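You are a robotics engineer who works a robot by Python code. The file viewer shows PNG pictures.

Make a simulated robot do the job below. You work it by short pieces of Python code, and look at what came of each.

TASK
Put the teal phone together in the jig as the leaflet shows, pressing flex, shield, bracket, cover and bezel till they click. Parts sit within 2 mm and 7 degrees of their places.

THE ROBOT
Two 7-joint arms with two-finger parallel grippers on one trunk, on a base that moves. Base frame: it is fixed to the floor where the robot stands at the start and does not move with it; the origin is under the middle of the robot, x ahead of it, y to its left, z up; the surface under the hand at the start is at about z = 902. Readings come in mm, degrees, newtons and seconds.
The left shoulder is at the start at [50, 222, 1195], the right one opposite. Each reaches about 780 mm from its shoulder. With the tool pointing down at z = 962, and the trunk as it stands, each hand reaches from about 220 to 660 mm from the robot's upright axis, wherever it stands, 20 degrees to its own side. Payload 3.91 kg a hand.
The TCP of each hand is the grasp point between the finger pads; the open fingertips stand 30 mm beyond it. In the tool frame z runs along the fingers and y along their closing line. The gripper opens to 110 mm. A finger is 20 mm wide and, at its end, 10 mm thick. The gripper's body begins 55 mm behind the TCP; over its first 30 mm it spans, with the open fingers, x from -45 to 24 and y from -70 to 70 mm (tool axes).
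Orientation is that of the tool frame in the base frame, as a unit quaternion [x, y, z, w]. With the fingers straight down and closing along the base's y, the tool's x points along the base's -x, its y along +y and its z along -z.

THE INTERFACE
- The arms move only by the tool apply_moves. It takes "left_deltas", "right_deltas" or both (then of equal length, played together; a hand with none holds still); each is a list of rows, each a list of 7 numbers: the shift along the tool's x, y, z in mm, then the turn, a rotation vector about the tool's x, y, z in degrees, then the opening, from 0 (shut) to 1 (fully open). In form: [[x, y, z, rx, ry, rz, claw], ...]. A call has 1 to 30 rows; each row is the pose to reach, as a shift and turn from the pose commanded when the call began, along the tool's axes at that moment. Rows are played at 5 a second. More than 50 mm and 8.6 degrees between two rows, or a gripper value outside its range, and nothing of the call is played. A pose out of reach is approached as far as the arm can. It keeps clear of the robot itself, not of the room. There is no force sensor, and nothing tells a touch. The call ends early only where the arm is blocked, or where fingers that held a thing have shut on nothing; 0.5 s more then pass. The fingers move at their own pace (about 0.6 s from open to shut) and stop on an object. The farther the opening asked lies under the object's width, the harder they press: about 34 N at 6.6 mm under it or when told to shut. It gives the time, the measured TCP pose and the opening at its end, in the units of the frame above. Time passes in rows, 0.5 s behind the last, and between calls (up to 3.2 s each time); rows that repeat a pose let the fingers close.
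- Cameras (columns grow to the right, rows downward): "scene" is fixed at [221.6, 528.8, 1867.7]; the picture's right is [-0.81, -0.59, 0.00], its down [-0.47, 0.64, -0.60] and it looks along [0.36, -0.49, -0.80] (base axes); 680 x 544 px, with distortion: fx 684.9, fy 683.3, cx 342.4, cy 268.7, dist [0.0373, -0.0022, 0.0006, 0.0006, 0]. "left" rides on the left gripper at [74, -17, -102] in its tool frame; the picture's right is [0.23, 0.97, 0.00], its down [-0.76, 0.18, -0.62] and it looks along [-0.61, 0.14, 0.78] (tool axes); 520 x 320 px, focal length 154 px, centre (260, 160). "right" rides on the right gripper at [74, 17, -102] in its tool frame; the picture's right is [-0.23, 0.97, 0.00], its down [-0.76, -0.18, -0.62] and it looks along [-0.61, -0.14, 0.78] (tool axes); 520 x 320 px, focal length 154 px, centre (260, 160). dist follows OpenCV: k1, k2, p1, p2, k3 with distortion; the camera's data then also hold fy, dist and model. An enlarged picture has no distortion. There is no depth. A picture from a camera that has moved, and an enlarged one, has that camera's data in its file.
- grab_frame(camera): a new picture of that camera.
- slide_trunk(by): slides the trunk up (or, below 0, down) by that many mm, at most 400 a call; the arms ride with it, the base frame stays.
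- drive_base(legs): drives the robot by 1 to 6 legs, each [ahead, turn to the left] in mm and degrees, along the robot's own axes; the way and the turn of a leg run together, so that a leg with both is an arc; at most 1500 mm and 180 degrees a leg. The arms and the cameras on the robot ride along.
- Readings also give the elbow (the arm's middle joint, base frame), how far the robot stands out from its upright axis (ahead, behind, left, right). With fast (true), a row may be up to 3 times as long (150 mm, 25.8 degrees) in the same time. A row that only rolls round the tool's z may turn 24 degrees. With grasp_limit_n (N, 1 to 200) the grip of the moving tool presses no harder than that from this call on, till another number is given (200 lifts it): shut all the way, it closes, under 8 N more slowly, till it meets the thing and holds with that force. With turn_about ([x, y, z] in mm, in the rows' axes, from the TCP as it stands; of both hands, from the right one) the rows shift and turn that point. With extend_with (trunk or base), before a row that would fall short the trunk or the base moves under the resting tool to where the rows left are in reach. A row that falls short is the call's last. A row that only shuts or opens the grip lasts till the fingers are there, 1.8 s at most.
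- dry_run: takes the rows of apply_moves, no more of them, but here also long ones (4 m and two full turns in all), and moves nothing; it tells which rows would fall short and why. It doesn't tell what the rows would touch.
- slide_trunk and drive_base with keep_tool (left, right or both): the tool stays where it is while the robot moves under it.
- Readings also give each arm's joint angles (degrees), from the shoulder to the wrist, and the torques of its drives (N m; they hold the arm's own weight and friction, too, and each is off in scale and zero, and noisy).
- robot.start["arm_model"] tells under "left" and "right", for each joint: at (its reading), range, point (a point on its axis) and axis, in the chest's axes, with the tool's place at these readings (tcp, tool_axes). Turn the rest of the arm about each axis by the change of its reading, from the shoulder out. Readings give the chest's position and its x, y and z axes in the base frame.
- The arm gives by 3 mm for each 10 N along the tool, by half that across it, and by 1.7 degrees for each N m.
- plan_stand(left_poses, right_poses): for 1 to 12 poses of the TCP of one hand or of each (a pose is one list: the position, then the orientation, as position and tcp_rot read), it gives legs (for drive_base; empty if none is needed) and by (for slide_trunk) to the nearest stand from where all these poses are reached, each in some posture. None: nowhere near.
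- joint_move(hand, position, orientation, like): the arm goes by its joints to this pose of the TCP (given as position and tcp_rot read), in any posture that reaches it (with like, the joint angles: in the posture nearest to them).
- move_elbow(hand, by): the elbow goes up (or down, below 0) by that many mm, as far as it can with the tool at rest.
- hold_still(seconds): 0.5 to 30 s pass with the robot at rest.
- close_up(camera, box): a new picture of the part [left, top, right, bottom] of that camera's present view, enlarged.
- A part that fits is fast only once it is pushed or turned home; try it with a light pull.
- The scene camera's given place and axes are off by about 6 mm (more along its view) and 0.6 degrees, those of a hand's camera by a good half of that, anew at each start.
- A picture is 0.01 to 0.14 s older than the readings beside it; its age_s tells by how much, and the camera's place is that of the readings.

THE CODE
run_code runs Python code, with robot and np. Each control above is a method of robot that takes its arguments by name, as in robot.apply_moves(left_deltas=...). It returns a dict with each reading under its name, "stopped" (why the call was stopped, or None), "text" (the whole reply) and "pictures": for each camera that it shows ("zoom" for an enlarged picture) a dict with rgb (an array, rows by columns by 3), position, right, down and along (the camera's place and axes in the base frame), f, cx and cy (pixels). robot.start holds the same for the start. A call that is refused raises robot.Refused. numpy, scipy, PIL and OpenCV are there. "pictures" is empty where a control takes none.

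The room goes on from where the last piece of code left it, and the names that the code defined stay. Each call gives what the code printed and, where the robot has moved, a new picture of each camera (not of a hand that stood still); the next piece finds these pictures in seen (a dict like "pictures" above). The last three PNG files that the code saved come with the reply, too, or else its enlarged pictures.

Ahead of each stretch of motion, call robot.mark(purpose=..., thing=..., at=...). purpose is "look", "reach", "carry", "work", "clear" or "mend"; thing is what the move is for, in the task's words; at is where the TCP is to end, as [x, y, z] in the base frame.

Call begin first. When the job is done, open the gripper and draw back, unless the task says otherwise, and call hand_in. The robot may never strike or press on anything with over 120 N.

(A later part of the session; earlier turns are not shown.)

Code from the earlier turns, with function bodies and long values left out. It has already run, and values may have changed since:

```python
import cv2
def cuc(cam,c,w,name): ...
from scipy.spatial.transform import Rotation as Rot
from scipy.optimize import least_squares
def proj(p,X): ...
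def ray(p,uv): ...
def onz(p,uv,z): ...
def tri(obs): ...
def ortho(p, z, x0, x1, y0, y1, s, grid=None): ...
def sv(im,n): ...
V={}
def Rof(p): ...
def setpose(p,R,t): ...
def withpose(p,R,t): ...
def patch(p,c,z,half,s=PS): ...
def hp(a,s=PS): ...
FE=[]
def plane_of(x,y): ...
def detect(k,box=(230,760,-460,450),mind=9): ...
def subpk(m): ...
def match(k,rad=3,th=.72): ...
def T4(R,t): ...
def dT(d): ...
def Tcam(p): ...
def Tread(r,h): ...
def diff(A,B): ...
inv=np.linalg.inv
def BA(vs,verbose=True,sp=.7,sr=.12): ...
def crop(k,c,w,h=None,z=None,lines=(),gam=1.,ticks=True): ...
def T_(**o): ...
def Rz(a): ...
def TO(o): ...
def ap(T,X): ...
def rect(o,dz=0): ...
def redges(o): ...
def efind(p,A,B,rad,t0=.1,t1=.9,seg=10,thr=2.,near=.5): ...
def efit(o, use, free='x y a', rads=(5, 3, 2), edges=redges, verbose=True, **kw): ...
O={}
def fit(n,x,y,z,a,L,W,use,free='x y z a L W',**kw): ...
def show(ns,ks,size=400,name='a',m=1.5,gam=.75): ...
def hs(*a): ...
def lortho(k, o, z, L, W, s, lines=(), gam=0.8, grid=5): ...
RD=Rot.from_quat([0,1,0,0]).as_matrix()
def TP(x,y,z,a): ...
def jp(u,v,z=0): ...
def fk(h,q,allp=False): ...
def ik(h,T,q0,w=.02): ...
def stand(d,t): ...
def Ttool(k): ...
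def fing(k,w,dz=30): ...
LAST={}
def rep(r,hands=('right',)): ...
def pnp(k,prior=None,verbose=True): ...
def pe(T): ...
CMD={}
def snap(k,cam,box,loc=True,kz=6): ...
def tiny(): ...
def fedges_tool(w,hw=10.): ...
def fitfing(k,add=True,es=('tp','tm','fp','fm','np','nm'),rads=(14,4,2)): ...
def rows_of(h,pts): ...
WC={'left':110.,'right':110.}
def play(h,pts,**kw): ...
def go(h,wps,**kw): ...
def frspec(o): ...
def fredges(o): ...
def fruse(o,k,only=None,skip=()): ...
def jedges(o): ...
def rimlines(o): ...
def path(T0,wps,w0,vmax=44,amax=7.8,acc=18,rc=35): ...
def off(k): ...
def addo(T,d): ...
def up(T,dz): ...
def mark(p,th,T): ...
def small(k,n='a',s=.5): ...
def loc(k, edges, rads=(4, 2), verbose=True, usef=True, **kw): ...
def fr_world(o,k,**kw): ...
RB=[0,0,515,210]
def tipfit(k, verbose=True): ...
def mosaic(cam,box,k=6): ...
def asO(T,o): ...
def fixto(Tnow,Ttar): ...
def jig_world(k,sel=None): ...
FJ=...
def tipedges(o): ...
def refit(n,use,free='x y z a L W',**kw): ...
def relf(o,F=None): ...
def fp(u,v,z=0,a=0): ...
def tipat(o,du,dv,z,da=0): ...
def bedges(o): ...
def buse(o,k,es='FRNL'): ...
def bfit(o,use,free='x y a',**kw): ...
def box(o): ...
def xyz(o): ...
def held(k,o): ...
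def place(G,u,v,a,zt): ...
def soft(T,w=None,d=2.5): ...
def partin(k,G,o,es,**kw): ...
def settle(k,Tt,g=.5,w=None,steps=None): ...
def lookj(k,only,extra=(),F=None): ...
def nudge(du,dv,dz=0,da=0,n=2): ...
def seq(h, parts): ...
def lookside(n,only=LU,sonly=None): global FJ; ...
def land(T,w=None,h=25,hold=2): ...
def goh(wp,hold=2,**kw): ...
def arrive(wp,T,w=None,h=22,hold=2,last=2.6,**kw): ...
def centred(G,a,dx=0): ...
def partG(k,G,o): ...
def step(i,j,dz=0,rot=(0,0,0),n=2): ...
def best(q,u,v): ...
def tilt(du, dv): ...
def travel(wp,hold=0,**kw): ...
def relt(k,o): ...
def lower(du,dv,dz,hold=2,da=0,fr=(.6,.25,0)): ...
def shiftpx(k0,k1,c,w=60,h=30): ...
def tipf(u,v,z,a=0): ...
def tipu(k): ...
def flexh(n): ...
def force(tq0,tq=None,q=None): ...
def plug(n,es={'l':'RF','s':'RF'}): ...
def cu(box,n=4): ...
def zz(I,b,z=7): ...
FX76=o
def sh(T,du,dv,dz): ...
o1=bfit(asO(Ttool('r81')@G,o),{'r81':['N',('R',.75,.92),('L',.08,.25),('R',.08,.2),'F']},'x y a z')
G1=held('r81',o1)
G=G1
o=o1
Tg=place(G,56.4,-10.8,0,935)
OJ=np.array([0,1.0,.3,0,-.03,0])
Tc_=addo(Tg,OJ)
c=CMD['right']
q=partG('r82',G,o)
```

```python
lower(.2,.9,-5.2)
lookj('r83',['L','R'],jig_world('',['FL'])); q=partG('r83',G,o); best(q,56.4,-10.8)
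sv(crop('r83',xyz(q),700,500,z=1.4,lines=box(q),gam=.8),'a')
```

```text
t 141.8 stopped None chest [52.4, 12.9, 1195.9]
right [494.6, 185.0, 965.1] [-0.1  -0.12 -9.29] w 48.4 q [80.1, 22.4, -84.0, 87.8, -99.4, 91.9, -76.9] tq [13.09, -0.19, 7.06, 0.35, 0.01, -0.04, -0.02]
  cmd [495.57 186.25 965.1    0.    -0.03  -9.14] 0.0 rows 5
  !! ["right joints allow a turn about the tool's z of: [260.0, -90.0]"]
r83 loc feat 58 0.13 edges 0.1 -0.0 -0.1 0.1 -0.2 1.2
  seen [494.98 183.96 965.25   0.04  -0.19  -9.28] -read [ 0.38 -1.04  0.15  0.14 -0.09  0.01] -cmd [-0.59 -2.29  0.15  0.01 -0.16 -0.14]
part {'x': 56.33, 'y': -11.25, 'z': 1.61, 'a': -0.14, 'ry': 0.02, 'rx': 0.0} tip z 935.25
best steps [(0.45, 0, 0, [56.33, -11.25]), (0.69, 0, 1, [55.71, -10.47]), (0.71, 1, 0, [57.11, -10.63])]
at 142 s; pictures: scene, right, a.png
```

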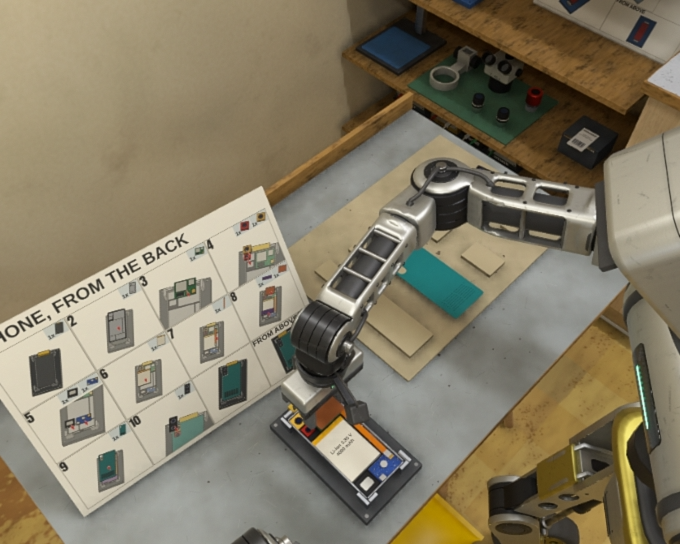

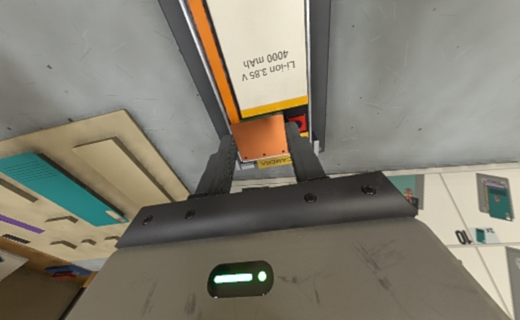

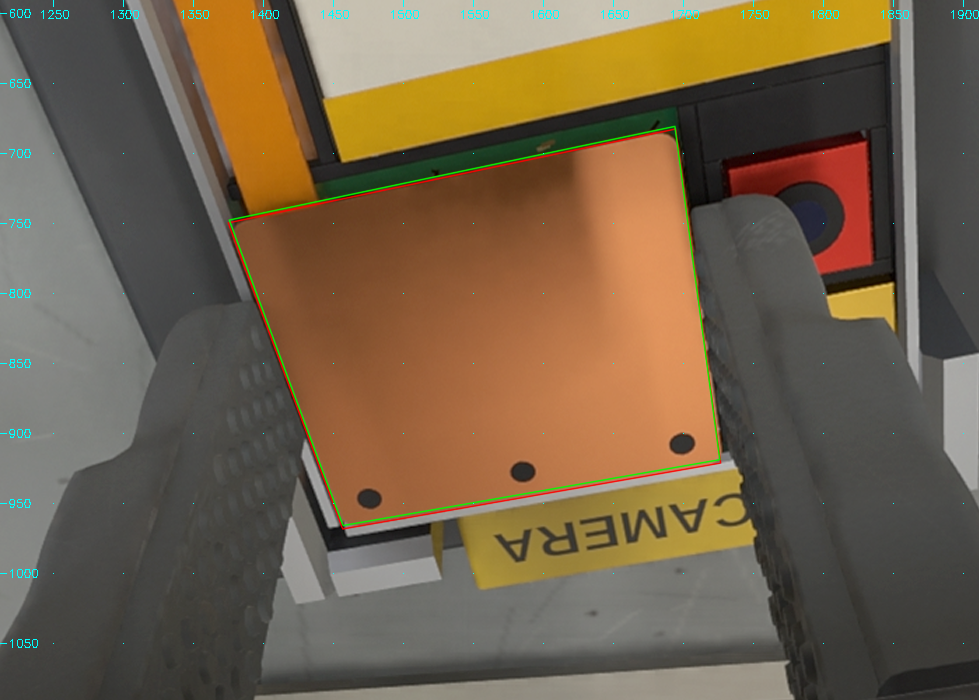

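```python
Tn=addo(CMD['right'],np.r_[0,0,0,tilt(0,.28)])
play('right',[(Tn,0),(Tn,0),(Tn,54),(Tn,54)])
lookj('r84',['L','R'],jig_world('',['FL'])); tipu('r84'); lookside('84',['A0','R','D0','C0'])
s0=asO(fp(56.4,-11,933.3),dict(L=44,W=49,h=.7))
s1=bfit(s0,{'r84':['N',('R',.75,.92),('L',.08,.9),'F'],'l84':['N',('R',.1,.9)]},'x y a z rx ry',rads=(7,5,3,2)); print(relf(s1))
sv(crop('r84',xyz(s1),700,500,z=1.4,lines=box(s1),gam=.8),'a'); sv(crop('l84',xyz(s1),400,400,z=2,lines=box(s1),gam=.8),'b')
```

```text
t 143.1 stopped None chest [52.4, 12.9, 1195.9]
right [495.5, 185.6, 964.7] [ 0.71 -0.29 -9.41] w 54.1 q [79.9, 22.7, -83.8, 88.1, -99.7, 91.3, -76.9] tq [13.15, 0.43, 7.0, 0.7, -0.09, -0.07, 0.0]
  cmd [495.57 186.25 965.1    0.56  -0.03  -9.14] 54 rows 4
  !! ["right joints allow a turn about the tool's z of: [260.0, -90.0]"]
r84 loc feat 60 0.13 edges 0.1 0.0 0.6 -0.2 -1.4
  seen [495.44 184.41 964.66   0.7   -0.19  -9.3 ] -read [-0.06 -1.19 -0.04  0.    0.1   0.11] -cmd [-0.13 -1.84 -0.44  0.12 -0.18 -0.15]
tips {'x': 54.19, 'y': -10.39, 'z': 0.26, 'a': 0.15, 'ry': -0.19, 'rx': 0.7} z 934.66
{'x': 443.83, 'y': 203.9, 'z': 934.4, 'a': -9.46, 'L': 162, 'W': 76, 'hr': 3.2, 'hf': 5.3, 'A0': -52, 'A1': -50, 'B0': 32, 'B1': 34, 'C0': 6, 'C1': 8, 'D0': -25, 'D1': -23, 'E0': 14, 'E1': 16, 'Y': 59, 'r0': 41, 'r1': 57, 's0': 18, 's1': 34, 'ry': 0, 'rx': 0}
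    l84.A0f:22/-0.2/0.2 l84.C0t:10/0.1/0.1 l84.D0t:31/-1.9/1.9 l84.R:40/1.2/1.2 s84.A0f:13/0.3/0.3 s84.C0t:8/-0.1/0.1 s84.D0t:29/-0.1/0.1 s84.R:31/0.0/0.1
frame moved {'x': -0.02, 'y': -0.01, 'z': 0.0, 'a': -0.01, 'ry': 0.0, 'rx': 0.0}
{'L': 44, 'W': 49, 'h': 0.7, 'x': 498.29, 'y': 183.92, 'z': 934.91, 'a': -9.34, 'ry': -0.94, 'rx': -0.57}
    r84.Nb:24/0.1/0.1 r84.R:4/-1.8/1.8 r84.L:19/-0.1/0.1 r84.F:20/0.3/0.4 l84.Nb:18/-0.2/0.2 l84.R:11/-0.7/0.7
{'x': 57.01, 'y': -10.76, 'z': 0.51, 'a': 0.13, 'ry': -0.94, 'rx': -0.57}
at 143 s; pictures: scene, right, a.png, b.png
```

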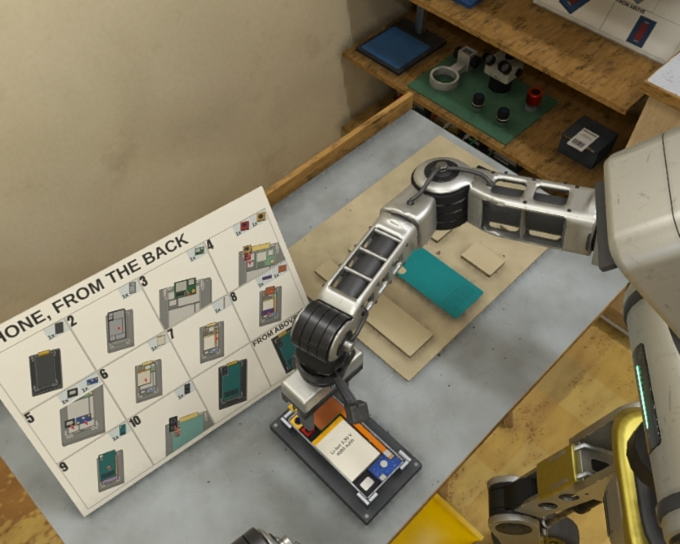

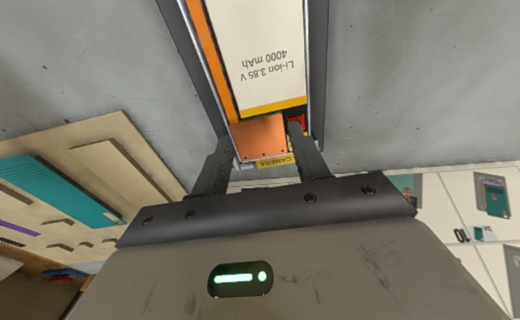

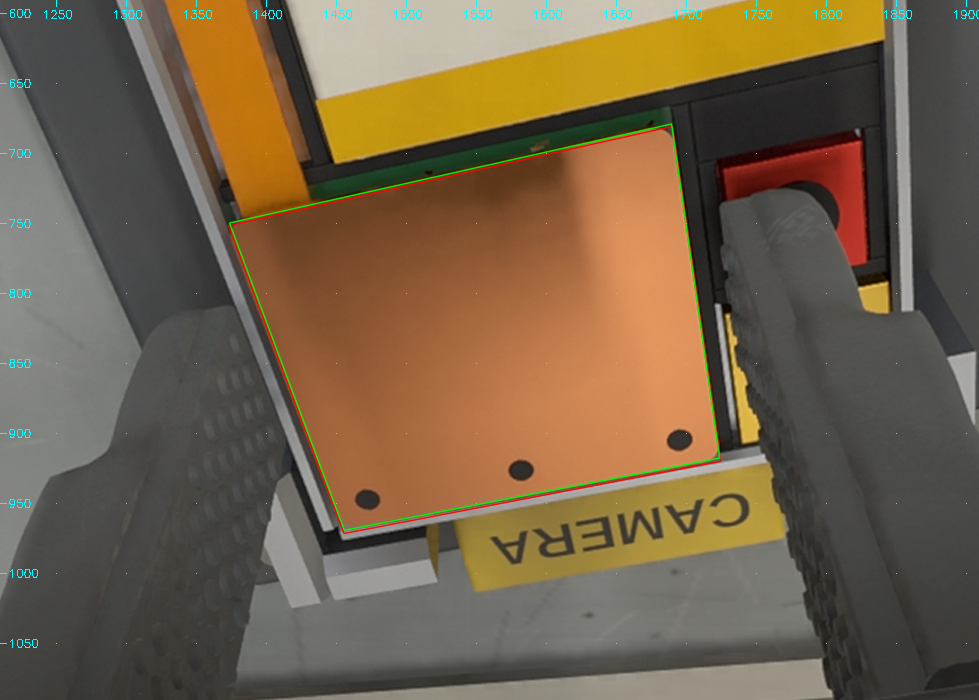

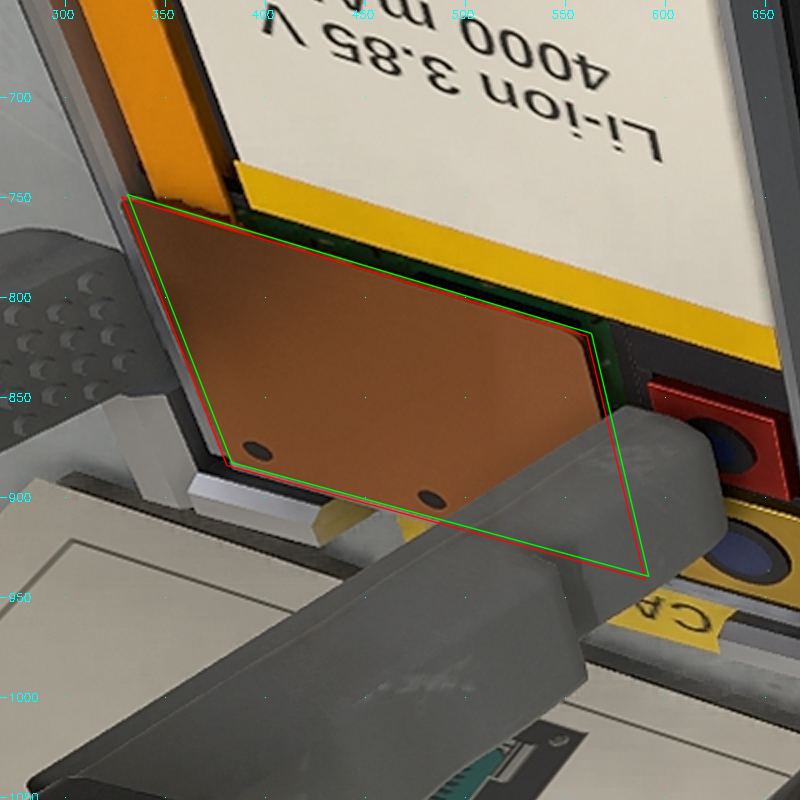

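```python
def blob(k,c,r=14):
    c=np.array(c,float)
    for _ in range(3):
        x,y=np.round(c).astype(int); g=V[k]['rgb'][y-r:y+r+1,x-r:x+r+1].astype(float); g=g[...,0]-g[...,2]
        bg=np.median(np.r_[g[0],g[-1],g[:,0],g[:,-1]]); lo=g[r-1:r+2,r-1:r+2].mean(); m=(g<(bg+lo)/2).astype(np.uint8)
        n,lab=cv2.connectedComponents(m); m=cv2.dilate((lab==lab[r,r]).astype(np.uint8),np.ones((3,3),np.uint8))
        w=np.clip((bg-g)/(bg-lo),0,1)*m; Y,X=np.mgrid[-r:r+1,-r:r+1]; c=np.array([x+(w*X).sum()/w.sum(),y+(w*Y).sum()/w.sum()])
    return c
# hole places in the shield's own frame, from the pick view
HO=[ap(inv(TO(o1)),onz(V['r81'],blob('r81',c),o1['z'])) for c in [(1476,946),(1585,927),(1699,907)]]; print(np.round(HO,2))
def holefit(s,views,free='x y z a rx ry'):
    D=[(k,i,blob(k,proj(V[k],ap(TO(s),HO[i])),14 if k[0]=='r' else 10)) for k,ii in views.items() for i in ii]; fr=free.split(); x0=np.array([s[n] for n in fr])
    f=lambda x:np.concatenate([(proj(V[k],ap(TO({**s,**dict(zip(fr,x))}),HO[i]))-c).ravel() for k,i,c in D])
    r=least_squares(lambda x:np.r_[f(x),.05*(x-x0)],x0); s={**s,**dict(zip(fr,map(float,r.x)))}; print(relf(s),np.round(f(r.x),1)); return s
for i in (0,1):
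    X=T_(**{k:blob(k,proj(V[k],ap(TO(s1),HO[i])),14 if k[0]=='r' else 10) for k in ('r84','l84')}); print(np.round(ap(inv(fp(0,0)),X),2))
s2=efit(s1,{'r84':[('Nb',.12,.88),('R',.12,.88),('L',.1,.9),('F',.12,.88)],'l84':[('Nb',.12,.88),('R',.1,.9),('F',.55,.9)],'s84':[('Nb',.1,.7)]},'x y a z rx ry',rads=(4,3,2),edges=bedges,near=.5); print(relf(s2))
sv(hs(lortho('r84',FJ,934.4,(25,90),(-45,25),9),lortho('l84',FJ,934.4,(25,90),(-45,25),9)),'a')
```

```text
[[ 17.95 -19.82  -0.01]
 [ 18.03   0.13  -0.01]
 [ 18.1   20.16  -0.01]]
[512.34 161.28 935.28] [0.02 0.02]
[ 74.59 -30.78 935.28]
[515.5  181.01 935.31] [0.02 0.02]
[ 74.46 -10.79 935.31]
{'L': 44, 'W': 49, 'h': 0.7, 'x': 497.99, 'y': 183.9, 'z': 935.41, 'a': -9.14, 'ry': -0.42, 'rx': 0.27}
    r84.Nb:24/0.1/0.2 r84.R:17/-0.5/0.5 r84.L:19/-0.1/0.1 r84.F:20/0.0/0.1 l84.Nb:18/-1.4/1.4 l84.R:11/0.2/0.2 l84.F:7/-1.3/1.4 s84.Nb:11/-0.2/0.2
{'x': 56.72, 'y': -10.82, 'z': 1.01, 'a': 0.32, 'ry': -0.42, 'rx': 0.27}
at 143 s; pictures: a.png
```

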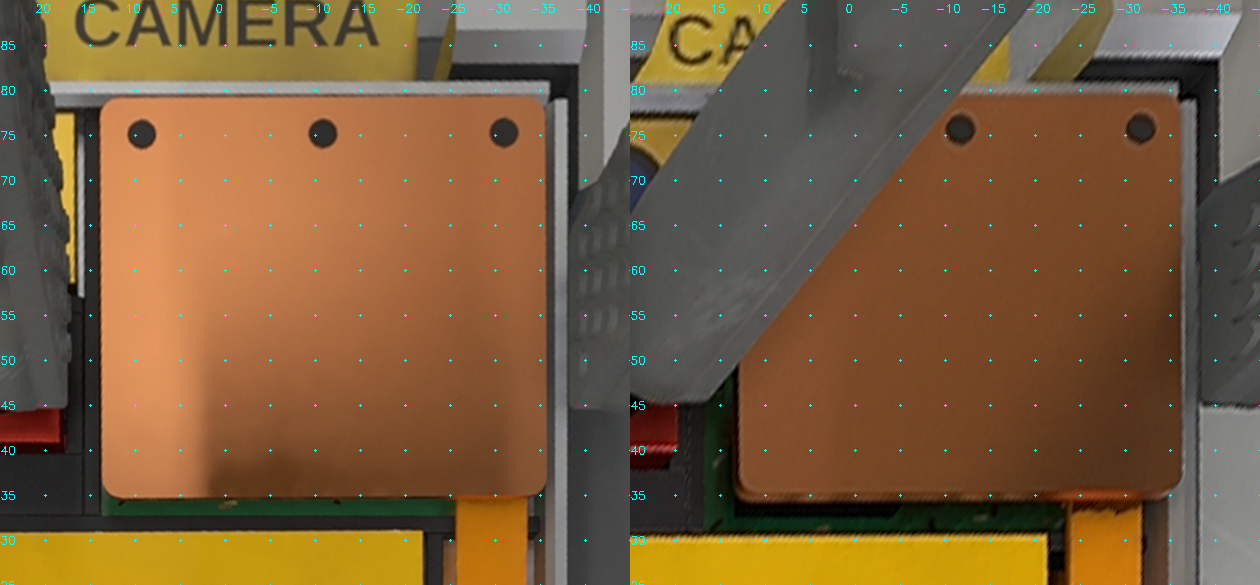

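```python
S84=s2
Tg=tipf(-54,-41.3,932.5); Tc_=addo(Tg,np.array([.3,1.0,.3,0,-.03,0])); mark('reach','flex',Tg); c=CMD['right']
travel([(up(c,9),54),(up(tipf(10,-28,945),0),25),(sh(Tc_,8,0,11),14),(up(Tc_,7),14,8),(up(Tc_,3.5),14,4)],hold=1)
lookj('r85',['L','R'],jig_world('',['NL','NR','FL'])); tipu('r85'); tq0=LAST['right_joint torques']
lookside('85',['A0','R','C0'])
s3=holefit(S84,{'l85':[0,1,2],'s85':[0,1,2]},'x y z a')
sv(hs(lortho('s85',FJ,933,(-86,86),(-64,44),5),lortho('l85',FJ,933,(-86,86),(-64,44),5)),'a')
sv(crop('r85',(1560,720),700,500,z=1.4,gam=.8),'b')
```

```text
t 145.4 stopped None chest [52.3, 13.0, 1195.9]
right [384.7, 173.7, 966.3] [-0.11 -0.01 -9.29] w 24.1 q [78.3, 20.5, -85.1, 107.7, -100.2, 94.0, -55.2] tq [11.73, 0.13, 6.87, 0.64, -0.07, -0.12, -0.02]
  cmd [384.07 173.03 966.3    0.    -0.03  -9.46] 14.0 rows 9
  !! ["right joints allow a turn about the tool's z of: [230.0, -110.0]"]
r85 loc feat 62 0.11 edges 0.0 -0.0 1.7 0.1 0.2 -0.2 0.0 -0.1 -0.2 0.1 -0.0 -0.1 -0.0 -0.1 -0.2 0.1 0.0
  seen [384.56 172.14 965.81  -0.03   0.03  -9.36] -read [-0.14 -1.56 -0.49  0.09  0.03 -0.07] -cmd [ 0.49 -0.9  -0.49 -0.02  0.07  0.1 ]
tips {'x': -53.26, 'y': -41.08, 'z': 1.41, 'a': 0.1, 'ry': 0.03, 'rx': -0.03} z 935.81
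{'x': 443.8, 'y': 203.87, 'z': 934.4, 'a': -9.48, 'L': 162, 'W': 76, 'hr': 3.2, 'hf': 5.3, 'A0': -52, 'A1': -50, 'B0': 32, 'B1': 34, 'C0': 6, 'C1': 8, 'D0': -25, 'D1': -23, 'E0': 14, 'E1': 16, 'Y': 59, 'r0': 41, 'r1': 57, 's0': 18, 's1': 34, 'ry': 0, 'rx': 0}
    l85.A0f:21/-0.1/0.1 l85.C0t:10/0.0/0.0 l85.R:32/1.1/1.1 s85.A0f:13/0.2/0.3 s85.C0t:8/-0.1/0.1 s85.R:36/-0.1/0.1
frame moved {'x': -0.02, 'y': -0.03, 'z': 0.0, 'a': -0.02, 'ry': 0.0, 'rx': 0.0}
{'x': 56.49, 'y': -11.1, 'z': 0.78, 'a': 0.64, 'ry': -0.42, 'rx': 0.27} [ 0.4 -0.1 -0.1  0.  -0.3  0.1 -0.1  0.1  0.1 -0.1  0.  -0. ]
at 146 s; pictures: scene, right, a.png, b.png
```

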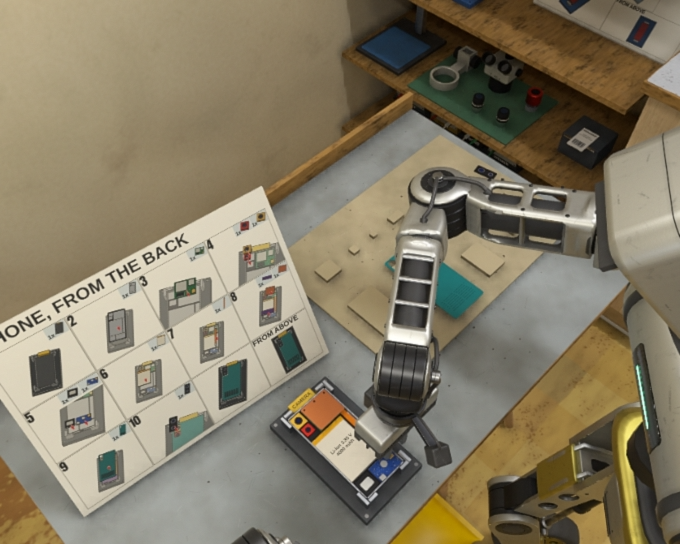

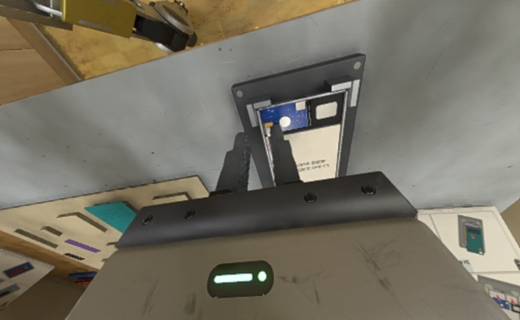

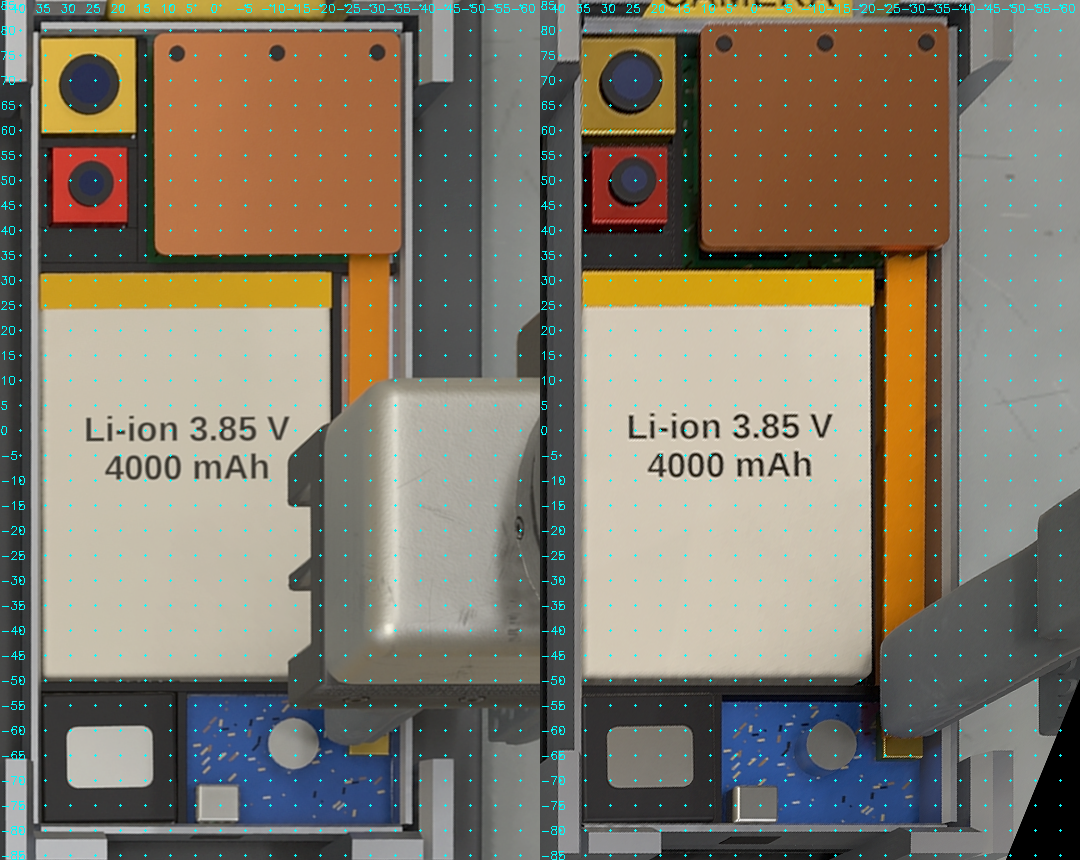

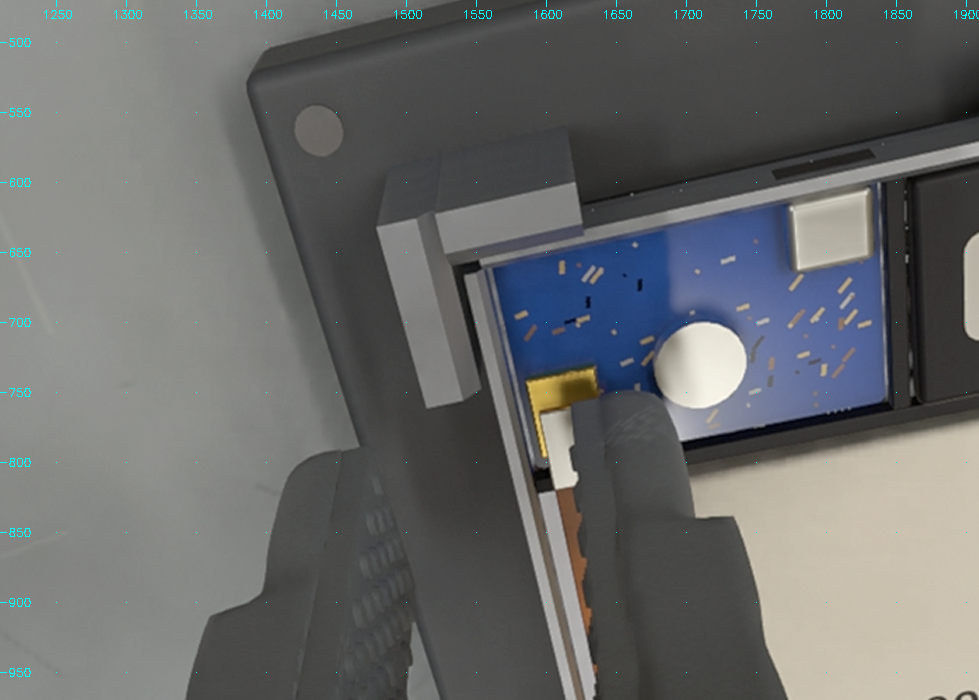

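```python
r=robot.grab_frame(camera='right'); print({k:v for k,v in r.items() if 'grip' in k or k=='clock'}); print(r['text'][:300])
sv(cv2.resize(r['pictures']['right']['rgb'][60:220,180:380],None,fx=4,fy=4),'a')
```

```text
{}
taken
at 146 s; pictures: a.png
```

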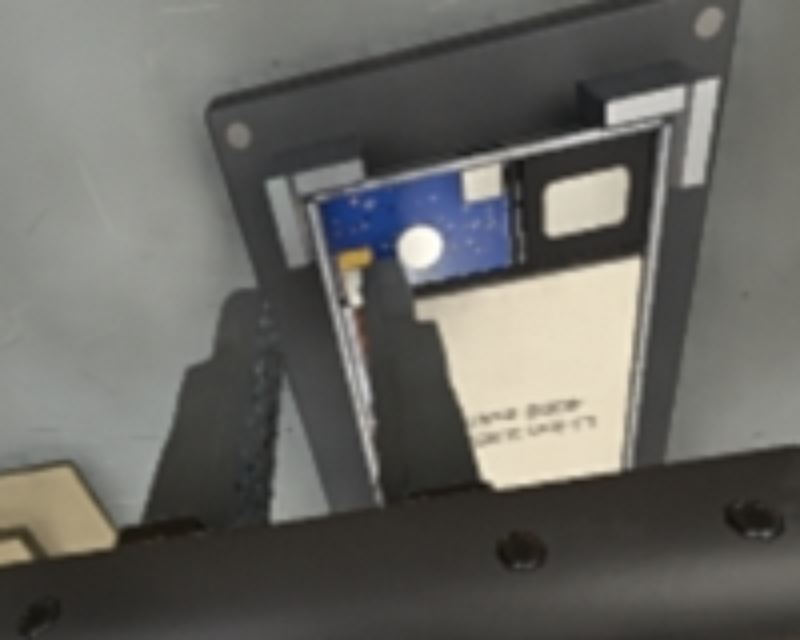

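```python
c=CMD['right']; mark('work','flex',up(c,-3.5))
play('right',[(up(c,-.8),14)],grasp_limit_n=200)
if abs(LAST['right_gripper_width']-14)<1.5:
    play('right',[(up(c,-d),14) for d in (2.5,4.5,7.5,10.5,12.5)])
    force(tq0)
    lookj('r86',['L','R'],jig_world('',['NL','NR','FL'])); tipu('r86')
    lookside('86',['A0','R','C0'])
    f=efit(FX76,{'l86':[('R',.15,.55)],'s86':[('R',.14,.3)]},'y a',rads=(5,3,2),near=.9); print('flex',relf(f))
    sv(hs(lortho('s86',FJ,933,(-86,86),(-64,44),5),lortho('l86',FJ,933,(-86,86),(-64,44),5)),'a')
    sv(crop('r86',(1560,720),700,500,z=1.4,gam=.8),'b')
```

```text
t 146.1 stopped None chest [52.4, 12.9, 1195.9]
right [384.8, 173.7, 966.3] [-0.01  0.11 -9.29] w 13.9 q [78.3, 20.5, -85.1, 107.7, -100.1, 93.9, -55.2] tq [11.65, -0.25, 6.7, 0.49, -0.09, 0.0, 0.03]
  cmd [384.07 173.03 965.5    0.    -0.03  -9.46] 14 rows 1
  !! ["right joints allow a turn about the tool's z of: [230.0, -110.0]"]
t 147.2 stopped None chest [51.1, 12.1, 1195.6]
right [384.0, 173.5, 961.9] [ 0.35 -0.09 -9.4 ] w 13.6 q [77.9, 20.6, -85.5, 107.7, -101.0, 93.3, -55.3] tq [6.11, -0.12, 0.91, -0.42, -0.61, -0.74, -0.08]
  cmd [384.07 173.03 953.8    0.    -0.03  -9.46] 14 rows 5
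  !! ["right joints allow a turn about the tool's z of: [230.0, -110.0]"]
force on part (N, base axes) [ -0.2   3.3 -20.4]

Python died in this piece (out of memory, or a crash in a library). The names are as they were before it; the robot is as its last call left it.
at 147 s; pictures: scene, right, 2840_zoom.png, 2841_zoom.png, 2842_zoom.png
```

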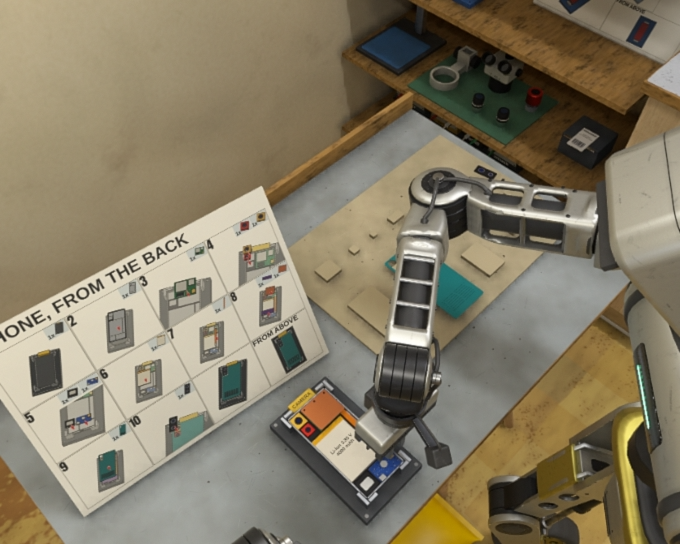

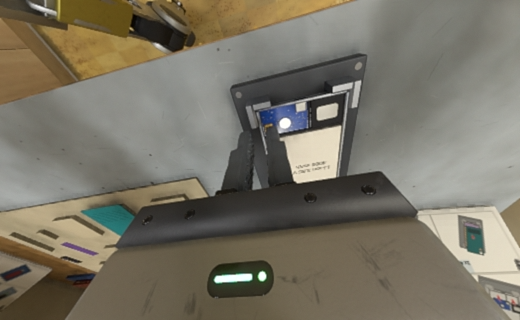

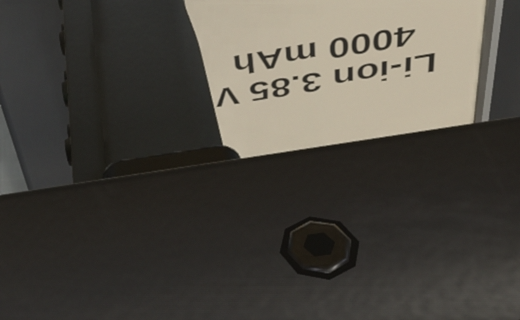

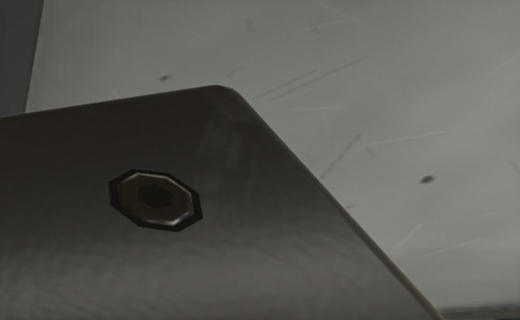

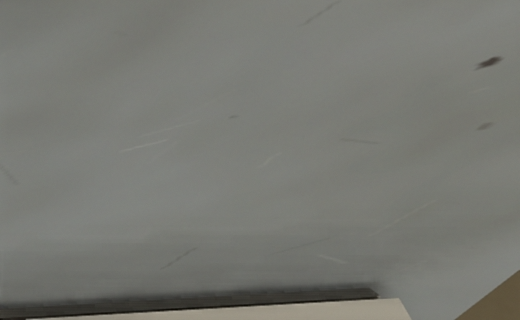

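```python
print(pe(CMD['right']))
CMD['right']=up(CMD['right'],953.8-CMD['right'][2,3]); WC['right']=14; print(pe(CMD['right']))
import gc,resource
print(resource.getrusage(0).ru_maxrss/1e3, resource.getrlimit(resource.RLIMIT_AS))
refs=set(F['ref'] for F in FE); print(refs)
print({k:(type(v).__name__,getattr(v,'nbytes',0)) for k,v in V['r85'].items()})
print(sum(getattr(v,'nbytes',0) for p in V.values() for v in p.values())/1e6, len(V))
print(LAST.keys())
```

```text
[384.07 173.03 966.3    0.    -0.03  -9.46]
[384.07 173.03 953.8    0.    -0.03  -9.46]
7721.696 (-1, -1)
{'r25', 'l2', 'r3', 'r39', 'r46', 'l0', 'r2', 'r8', 'r53', 'r61', 's2', 's1', 'r1', 'r5', 'l1', 'r0', 'r19', 'l5'}
{'position': ('ndarray', 24), 'right': ('ndarray', 24), 'down': ('ndarray', 24), 'along': ('ndarray', 24), 'rgb': ('ndarray', 11680200), 'f': ('float', 0), 'cx': ('float', 0), 'cy': ('float', 0), 'cam': ('str', 0), 'nom': ('tuple', 0), 'tool': ('ndarray', 128), 'w': ('float', 0), 'cmd': ('ndarray', 128), 'q': ('list', 0), 'lg': ('ndarray', 15573600), 'fl': ('ndarray', 46720800)}
7630.75524 137
dict_keys(['stopped', 'clock', 'left_position', 'left_tcp_rot', 'left_gripper_width', 'left_joint angles', 'left_joint torques', 'left_elbow', 'right_position', 'right_tcp_rot', 'right_gripper_width', 'right_joint angles', 'right_joint torques', 'right_elbow', 'trunk travel left (down, up)', 'robot x, y, heading', 'stands out', 'chest position', 'chest axes', "left joints allow a turn about the tool's z of", "right joints allow a turn about the tool's z of"])
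at 147 s; pictures: none, as the robot has not moved
```

```python
def purge(keep=()):
    refs=set(F['ref'] for F in FE)
    for k,p in V.items():
        p.pop('fl',None)
        if k not in refs:
            p.pop('lg',None)
            n=int(''.join(ch for ch in k if ch.isdigit()) or 0)
            if 9<n<76 and k not in keep: p.pop('rgb',None)
    gc.collect(); print('MB',round(sum(getattr(v,'nbytes',0) for p in V.values() for v in p.values())/1e6))
purge(keep=['r'+str(i) for i in (39,40,41,46,47,48,61,62,63,72)]+['l72','s72'])
tq0=[11.73, 0.13, 6.87, 0.64, -0.07, -0.12, -0.02]
LAST.update({'right_position':[384.0,173.5,961.9],'right_tcp_rot':Rot.from_matrix(Rot.from_euler('xyz',[.35,-.09,-9.4],degrees=True).as_matrix()@RD).as_quat().tolist(),'right_gripper_width':13.6,'right_joint angles':[77.9,20.6,-85.5,107.7,-101.0,93.3,-55.3]})
```

```text
MB 743
at 147 s; pictures: none, as the robot has not moved
```

```python
lookj('r86',['L','R'],jig_world('',['NL','NR','FL'])); tipu('r86')
lookside('86',['A0','R','C0'])
f=efit(FX76,{'l86':[('R',.15,.55)],'s86':[('R',.14,.3)]},'y z',rads=(5,3,2),near=.9); print('flex',relf(f))
s3=holefit(S84,{'l86':[0,1,2],'s86':[0,1,2]},'x y z a')
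sv(hs(lortho('s86',FJ,933,(-86,86),(-64,44),5),lortho('l86',FJ,933,(-86,86),(-64,44),5)),'a')
sv(crop('r86',(1560,720),700,500,z=1.4,gam=.8),'b')
```

```text
r86 loc feat 57 0.09 edges -0.1 -0.2 0.5 -0.0 0.1 -0.2 0.0 -0.1 -0.2 -0.1 -0.1 -0.2 -0.0 -0.1 -0.2 0.0 -0.0
  seen [384.59 172.26 962.26   0.4   -0.14  -9.36] -read [ 0.59 -1.24  0.36  0.04 -0.05  0.04] -cmd [ 0.52 -0.77  8.46  0.37 -0.17  0.1 ]
tips {'x': -53.12, 'y': -40.72, 'z': -2.14, 'a': 0.12, 'ry': -0.14, 'rx': 0.4} z 932.26
{'x': 443.72, 'y': 203.94, 'z': 934.4, 'a': -9.5, 'L': 162, 'W': 76, 'hr': 3.2, 'hf': 5.3, 'A0': -52, 'A1': -50, 'B0': 32, 'B1': 34, 'C0': 6, 'C1': 8, 'D0': -25, 'D1': -23, 'E0': 14, 'E1': 16, 'Y': 59, 'r0': 41, 'r1': 57, 's0': 18, 's1': 34, 'ry': 0, 'rx': 0}
    l86.A0f:20/-0.1/0.2 l86.C0t:10/-0.1/0.1 l86.R:32/1.7/1.7 s86.A0f:12/0.4/0.6 s86.C0t:8/0.1/0.1 s86.R:37/-0.1/0.1
frame moved {'x': -0.09, 'y': 0.06, 'z': 0.0, 'a': -0.02, 'ry': 0.0, 'rx': 0.0}
{'L': 108, 'W': 7.89, 'h': 0.6, 'x': np.float64(431.92), 'y': 174.44, 'z': 931.08, 'a': -9.88, 'ry': 0.05, 'rx': np.float64(0.0)}
    l86.R:17/-0.0/0.1 s86.R:6/0.0/0.1
flex {'x': -6.77, 'y': -31.05, 'z': -3.32, 'a': -0.38, 'ry': 0.05, 'rx': 0.0}
{'x': 56.57, 'y': -11.12, 'z': 0.78, 'a': 0.6, 'ry': -0.42, 'rx': 0.27} [ 0.2 -0.  -0.1 -0.  -0.1  0.1 -0.1  0.1  0.1 -0.1 -0.   0. ]
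at 147 s; pictures: a.png, b.png
```

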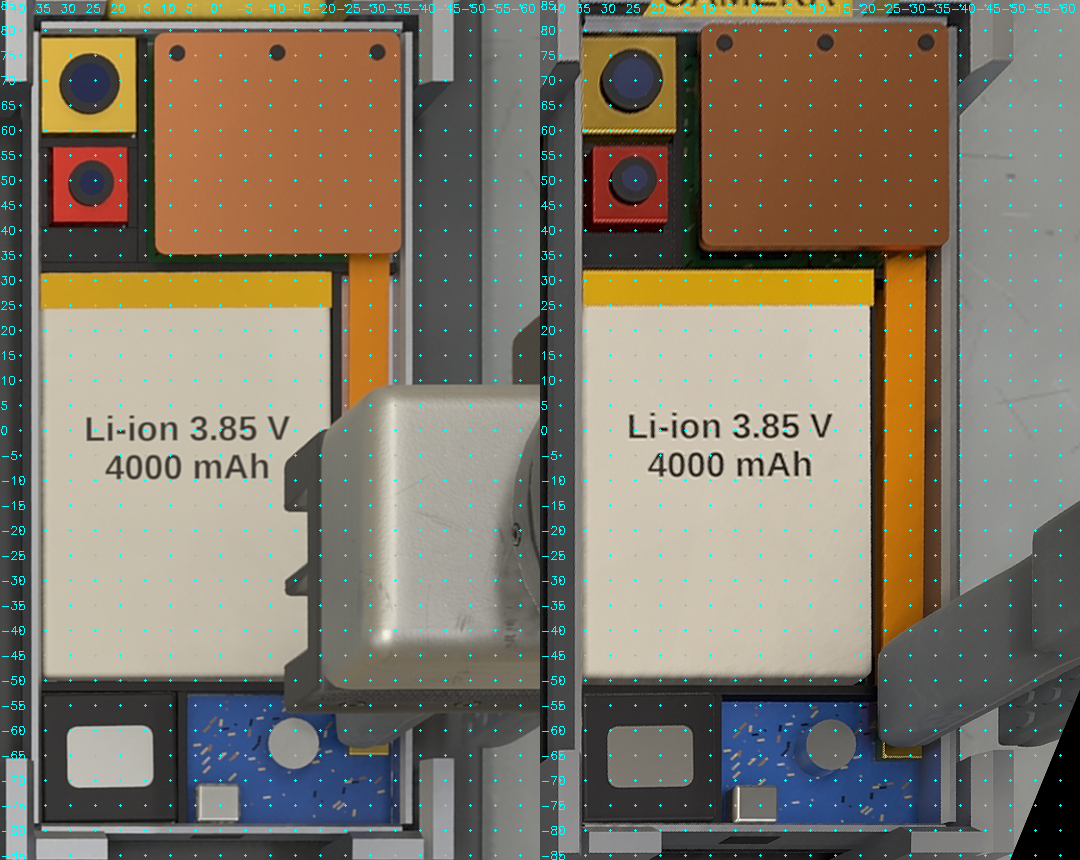

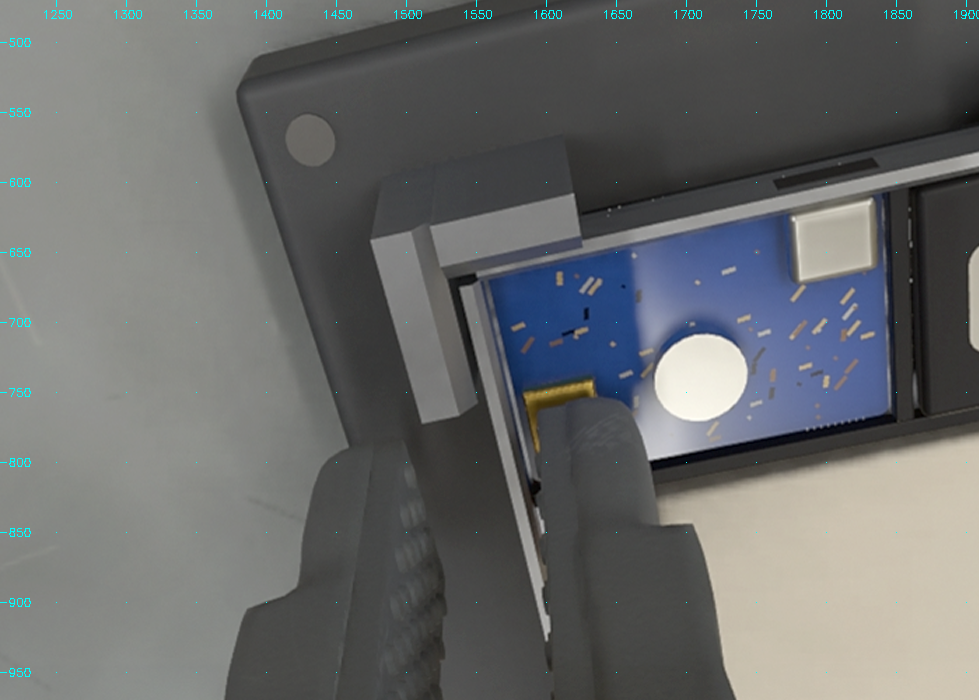

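```python
Tg=tipf(56.5,-11,935.2); Tc_=addo(Tg,np.array([0,1.2,.3,0,-.03,0])); mark('reach','shield',Tg); c=CMD['right']
pts=[(up(c,d),14) for d in (4,8,11)]+path(up(c,11),[(up(c,21),14),(sh(Tc_,-10,-2,11),14),(up(Tc_,7),14,8),(up(Tc_,3.5),14,4)],14); pts+=[pts[-1]]
play('right',pts)
lookj('r87',['L','R'],jig_world('',['FL'])); tipu('r87'); tq0=LAST['right_joint torques']
lookside('87',['A0','R','C0'])
f=efit(FX76,{'r87':[('R',.25,.75),('L',.25,.75)],'l87':[('R',.2,.88)],'s87':[('R',.25,.88)]},'y z a ry',rads=(5,3,2),near=.9); print('flex',relf(f))
sv(hs(lortho('s87',FJ,933,(-86,86),(-44,44),5),lortho('l87',FJ,933,(-86,86),(-44,44),5)),'a'); purge()
```

```text
t 149.7 stopped None chest [51.6, 13.5, 1195.6]
right [498.7, 185.7, 968.6] [-0.11 -0.01 -9.29] w 14.0 q [80.5, 22.3, -83.7, 86.8, -98.8, 92.2, -77.7] tq [13.3, 0.53, 7.0, 0.77, -0.17, -0.13, 0.04]
  cmd [497.63 184.97 969.     0.    -0.03  -9.5 ] 14.0 rows 12
  !! ["right joints allow a turn about the tool's z of: [260.0, -90.0]"]
r87 loc feat 69 0.13 edges 0.0 0.0 -0.1 -0.1 -0.1 0.0 -0.2 -0.2 -0.1
  seen [498.45 184.3  968.92  -0.07   0.06  -9.33] -read [-0.25 -1.4   0.32  0.05  0.07 -0.04] -cmd [ 0.82 -0.67 -0.08 -0.06  0.1   0.17]
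tips {'x': 57.19, 'y': -10.38, 'z': 4.52, 'a': 0.17, 'ry': 0.06, 'rx': -0.07} z 938.92
{'x': 443.75, 'y': 203.73, 'z': 934.4, 'a': -9.63, 'L': 162, 'W': 76, 'hr': 3.2, 'hf': 5.3, 'A0': -52, 'A1': -50, 'B0': 32, 'B1': 34, 'C0': 6, 'C1': 8, 'D0': -25, 'D1': -23, 'E0': 14, 'E1': 16, 'Y': 59, 'r0': 41, 'r1': 57, 's0': 18, 's1': 34, 'ry': 0, 'rx': 0}
    l87.A0f:22/-0.1/0.1 l87.C0t:10/0.1/0.1 l87.R:39/0.6/0.7 s87.A0f:12/0.6/0.6 s87.C0t:8/-0.1/0.2 s87.R:30/-0.4/0.4
frame moved {'x': 0.07, 'y': -0.2, 'z': 0.0, 'a': -0.13, 'ry': 0.0, 'rx': 0.0}
{'L': 108, 'W': 7.89, 'h': 0.6, 'x': np.float64(431.92), 'y': 175.48, 'z': 932.22, 'a': -9.82, 'ry': -0.03, 'rx': np.float64(0.0)}
    r87.R:40/0.2/0.2 r87.L:40/0.1/0.1 l87.R:33/-0.0/0.0 s87.R:25/-0.0/0.0
flex {'x': -6.94, 'y': -29.83, 'z': -2.18, 'a': -0.19, 'ry': -0.03, 'rx': 0.0}
MB 693
at 150 s; pictures: scene, right, a.png
```

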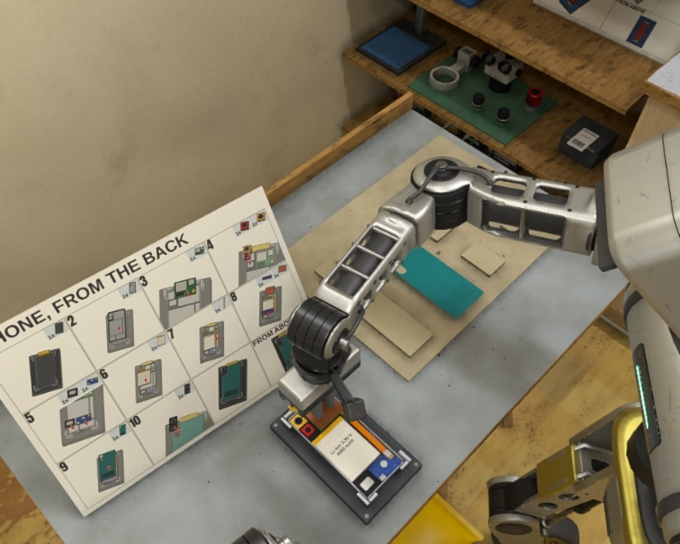

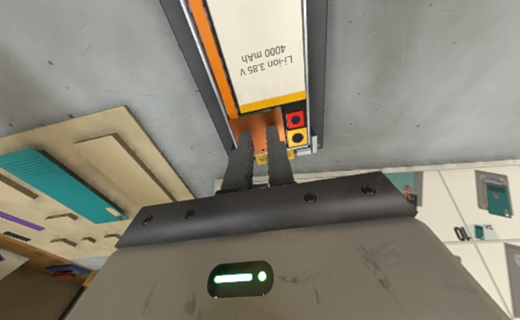

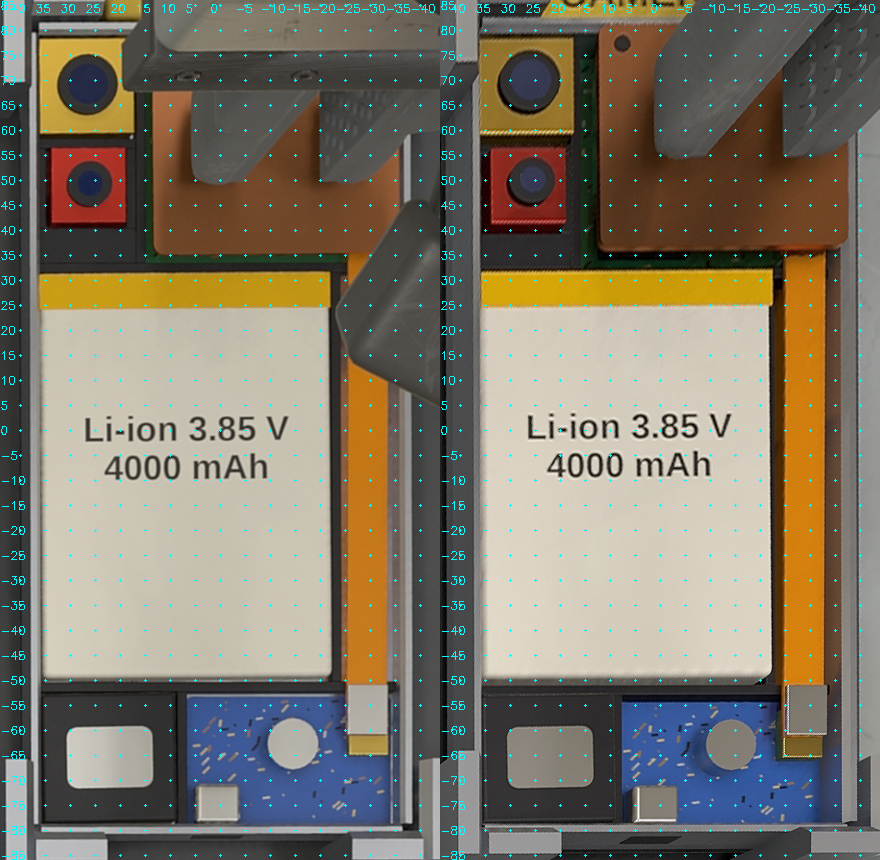

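```python
c=CMD['right']; C87=c; mark('work','shield',tipf(56.5,-11,933.3))
play('right',[(up(c,-d),14) for d in (2,4,6.5,9,11.6)])
force(tq0)
lookj('r88',['L','R'],jig_world('',['FL'])); tipu('r88')
lookside('88',['A0','R','C0'])
s4=holefit({**s3,'z':933.5,'rx':0,'ry':0},{'r88':[1],'l88':[2]},'x y z')
sv(hs(lortho('s88',FJ,933.5,(20,86),(-44,44),6),lortho('l88',FJ,933.5,(20,86),(-44,44),6),lortho('r88',FJ,933.5,(20,86),(-44,44),6)),'a'); purge()
```

```text
t 150.9 stopped None chest [51.1, 12.8, 1195.6]
right [497.9, 186.1, 964.2] [ 0.11  0.01 -9.29] w 14.0 q [80.0, 22.4, -84.0, 86.9, -99.4, 91.5, -77.6] tq [8.58, -0.3, 3.17, -0.04, -0.32, -0.64, -0.03]
  cmd [497.63 184.97 957.4    0.    -0.03  -9.5 ] 14 rows 5
  !! ["right joints allow a turn about the tool's z of: [260.0, -90.0]"]
force on part (N, base axes) [  0.5   3.2 -13.2]
r88 loc feat 71 0.23 edges -0.8 -0.8 0.5 0.5 -0.2 0.0 -0.3 0.4 0.5
  seen [497.8  183.71 963.8    0.18  -0.07  -9.35] -read [-0.1  -2.39 -0.4   0.05 -0.09 -0.06] -cmd [ 0.18 -1.26  6.4   0.16 -0.07  0.15]
tips {'x': 56.67, 'y': -10.6, 'z': -0.6, 'a': 0.28, 'ry': -0.07, 'rx': 0.18} z 933.8
{'x': 443.75, 'y': 203.69, 'z': 934.4, 'a': -9.69, 'L': 162, 'W': 76, 'hr': 3.2, 'hf': 5.3, 'A0': -52, 'A1': -50, 'B0': 32, 'B1': 34, 'C0': 6, 'C1': 8, 'D0': -25, 'D1': -23, 'E0': 14, 'E1': 16, 'Y': 59, 'r0': 41, 'r1': 57, 's0': 18, 's1': 34, 'ry': 0, 'rx': 0}
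    l88.A0f:22/-0.1/0.2 l88.C0t:10/0.1/0.1 l88.R:38/0.8/1.1 s88.A0f:12/0.6/0.6 s88.C0t:8/-0.1/0.1 s88.R:30/-0.5/0.5
frame moved {'x': -0.0, 'y': -0.04, 'z': 0.0, 'a': -0.06, 'ry': 0.0, 'rx': 0.0}
{'x': 56.52, 'y': -10.84, 'z': -0.45, 'a': 0.79, 'ry': 0.0, 'rx': 0.0} [ 0.1  0.1 -0.  -0.2]
MB 714
at 151 s; pictures: scene, right, a.png
```

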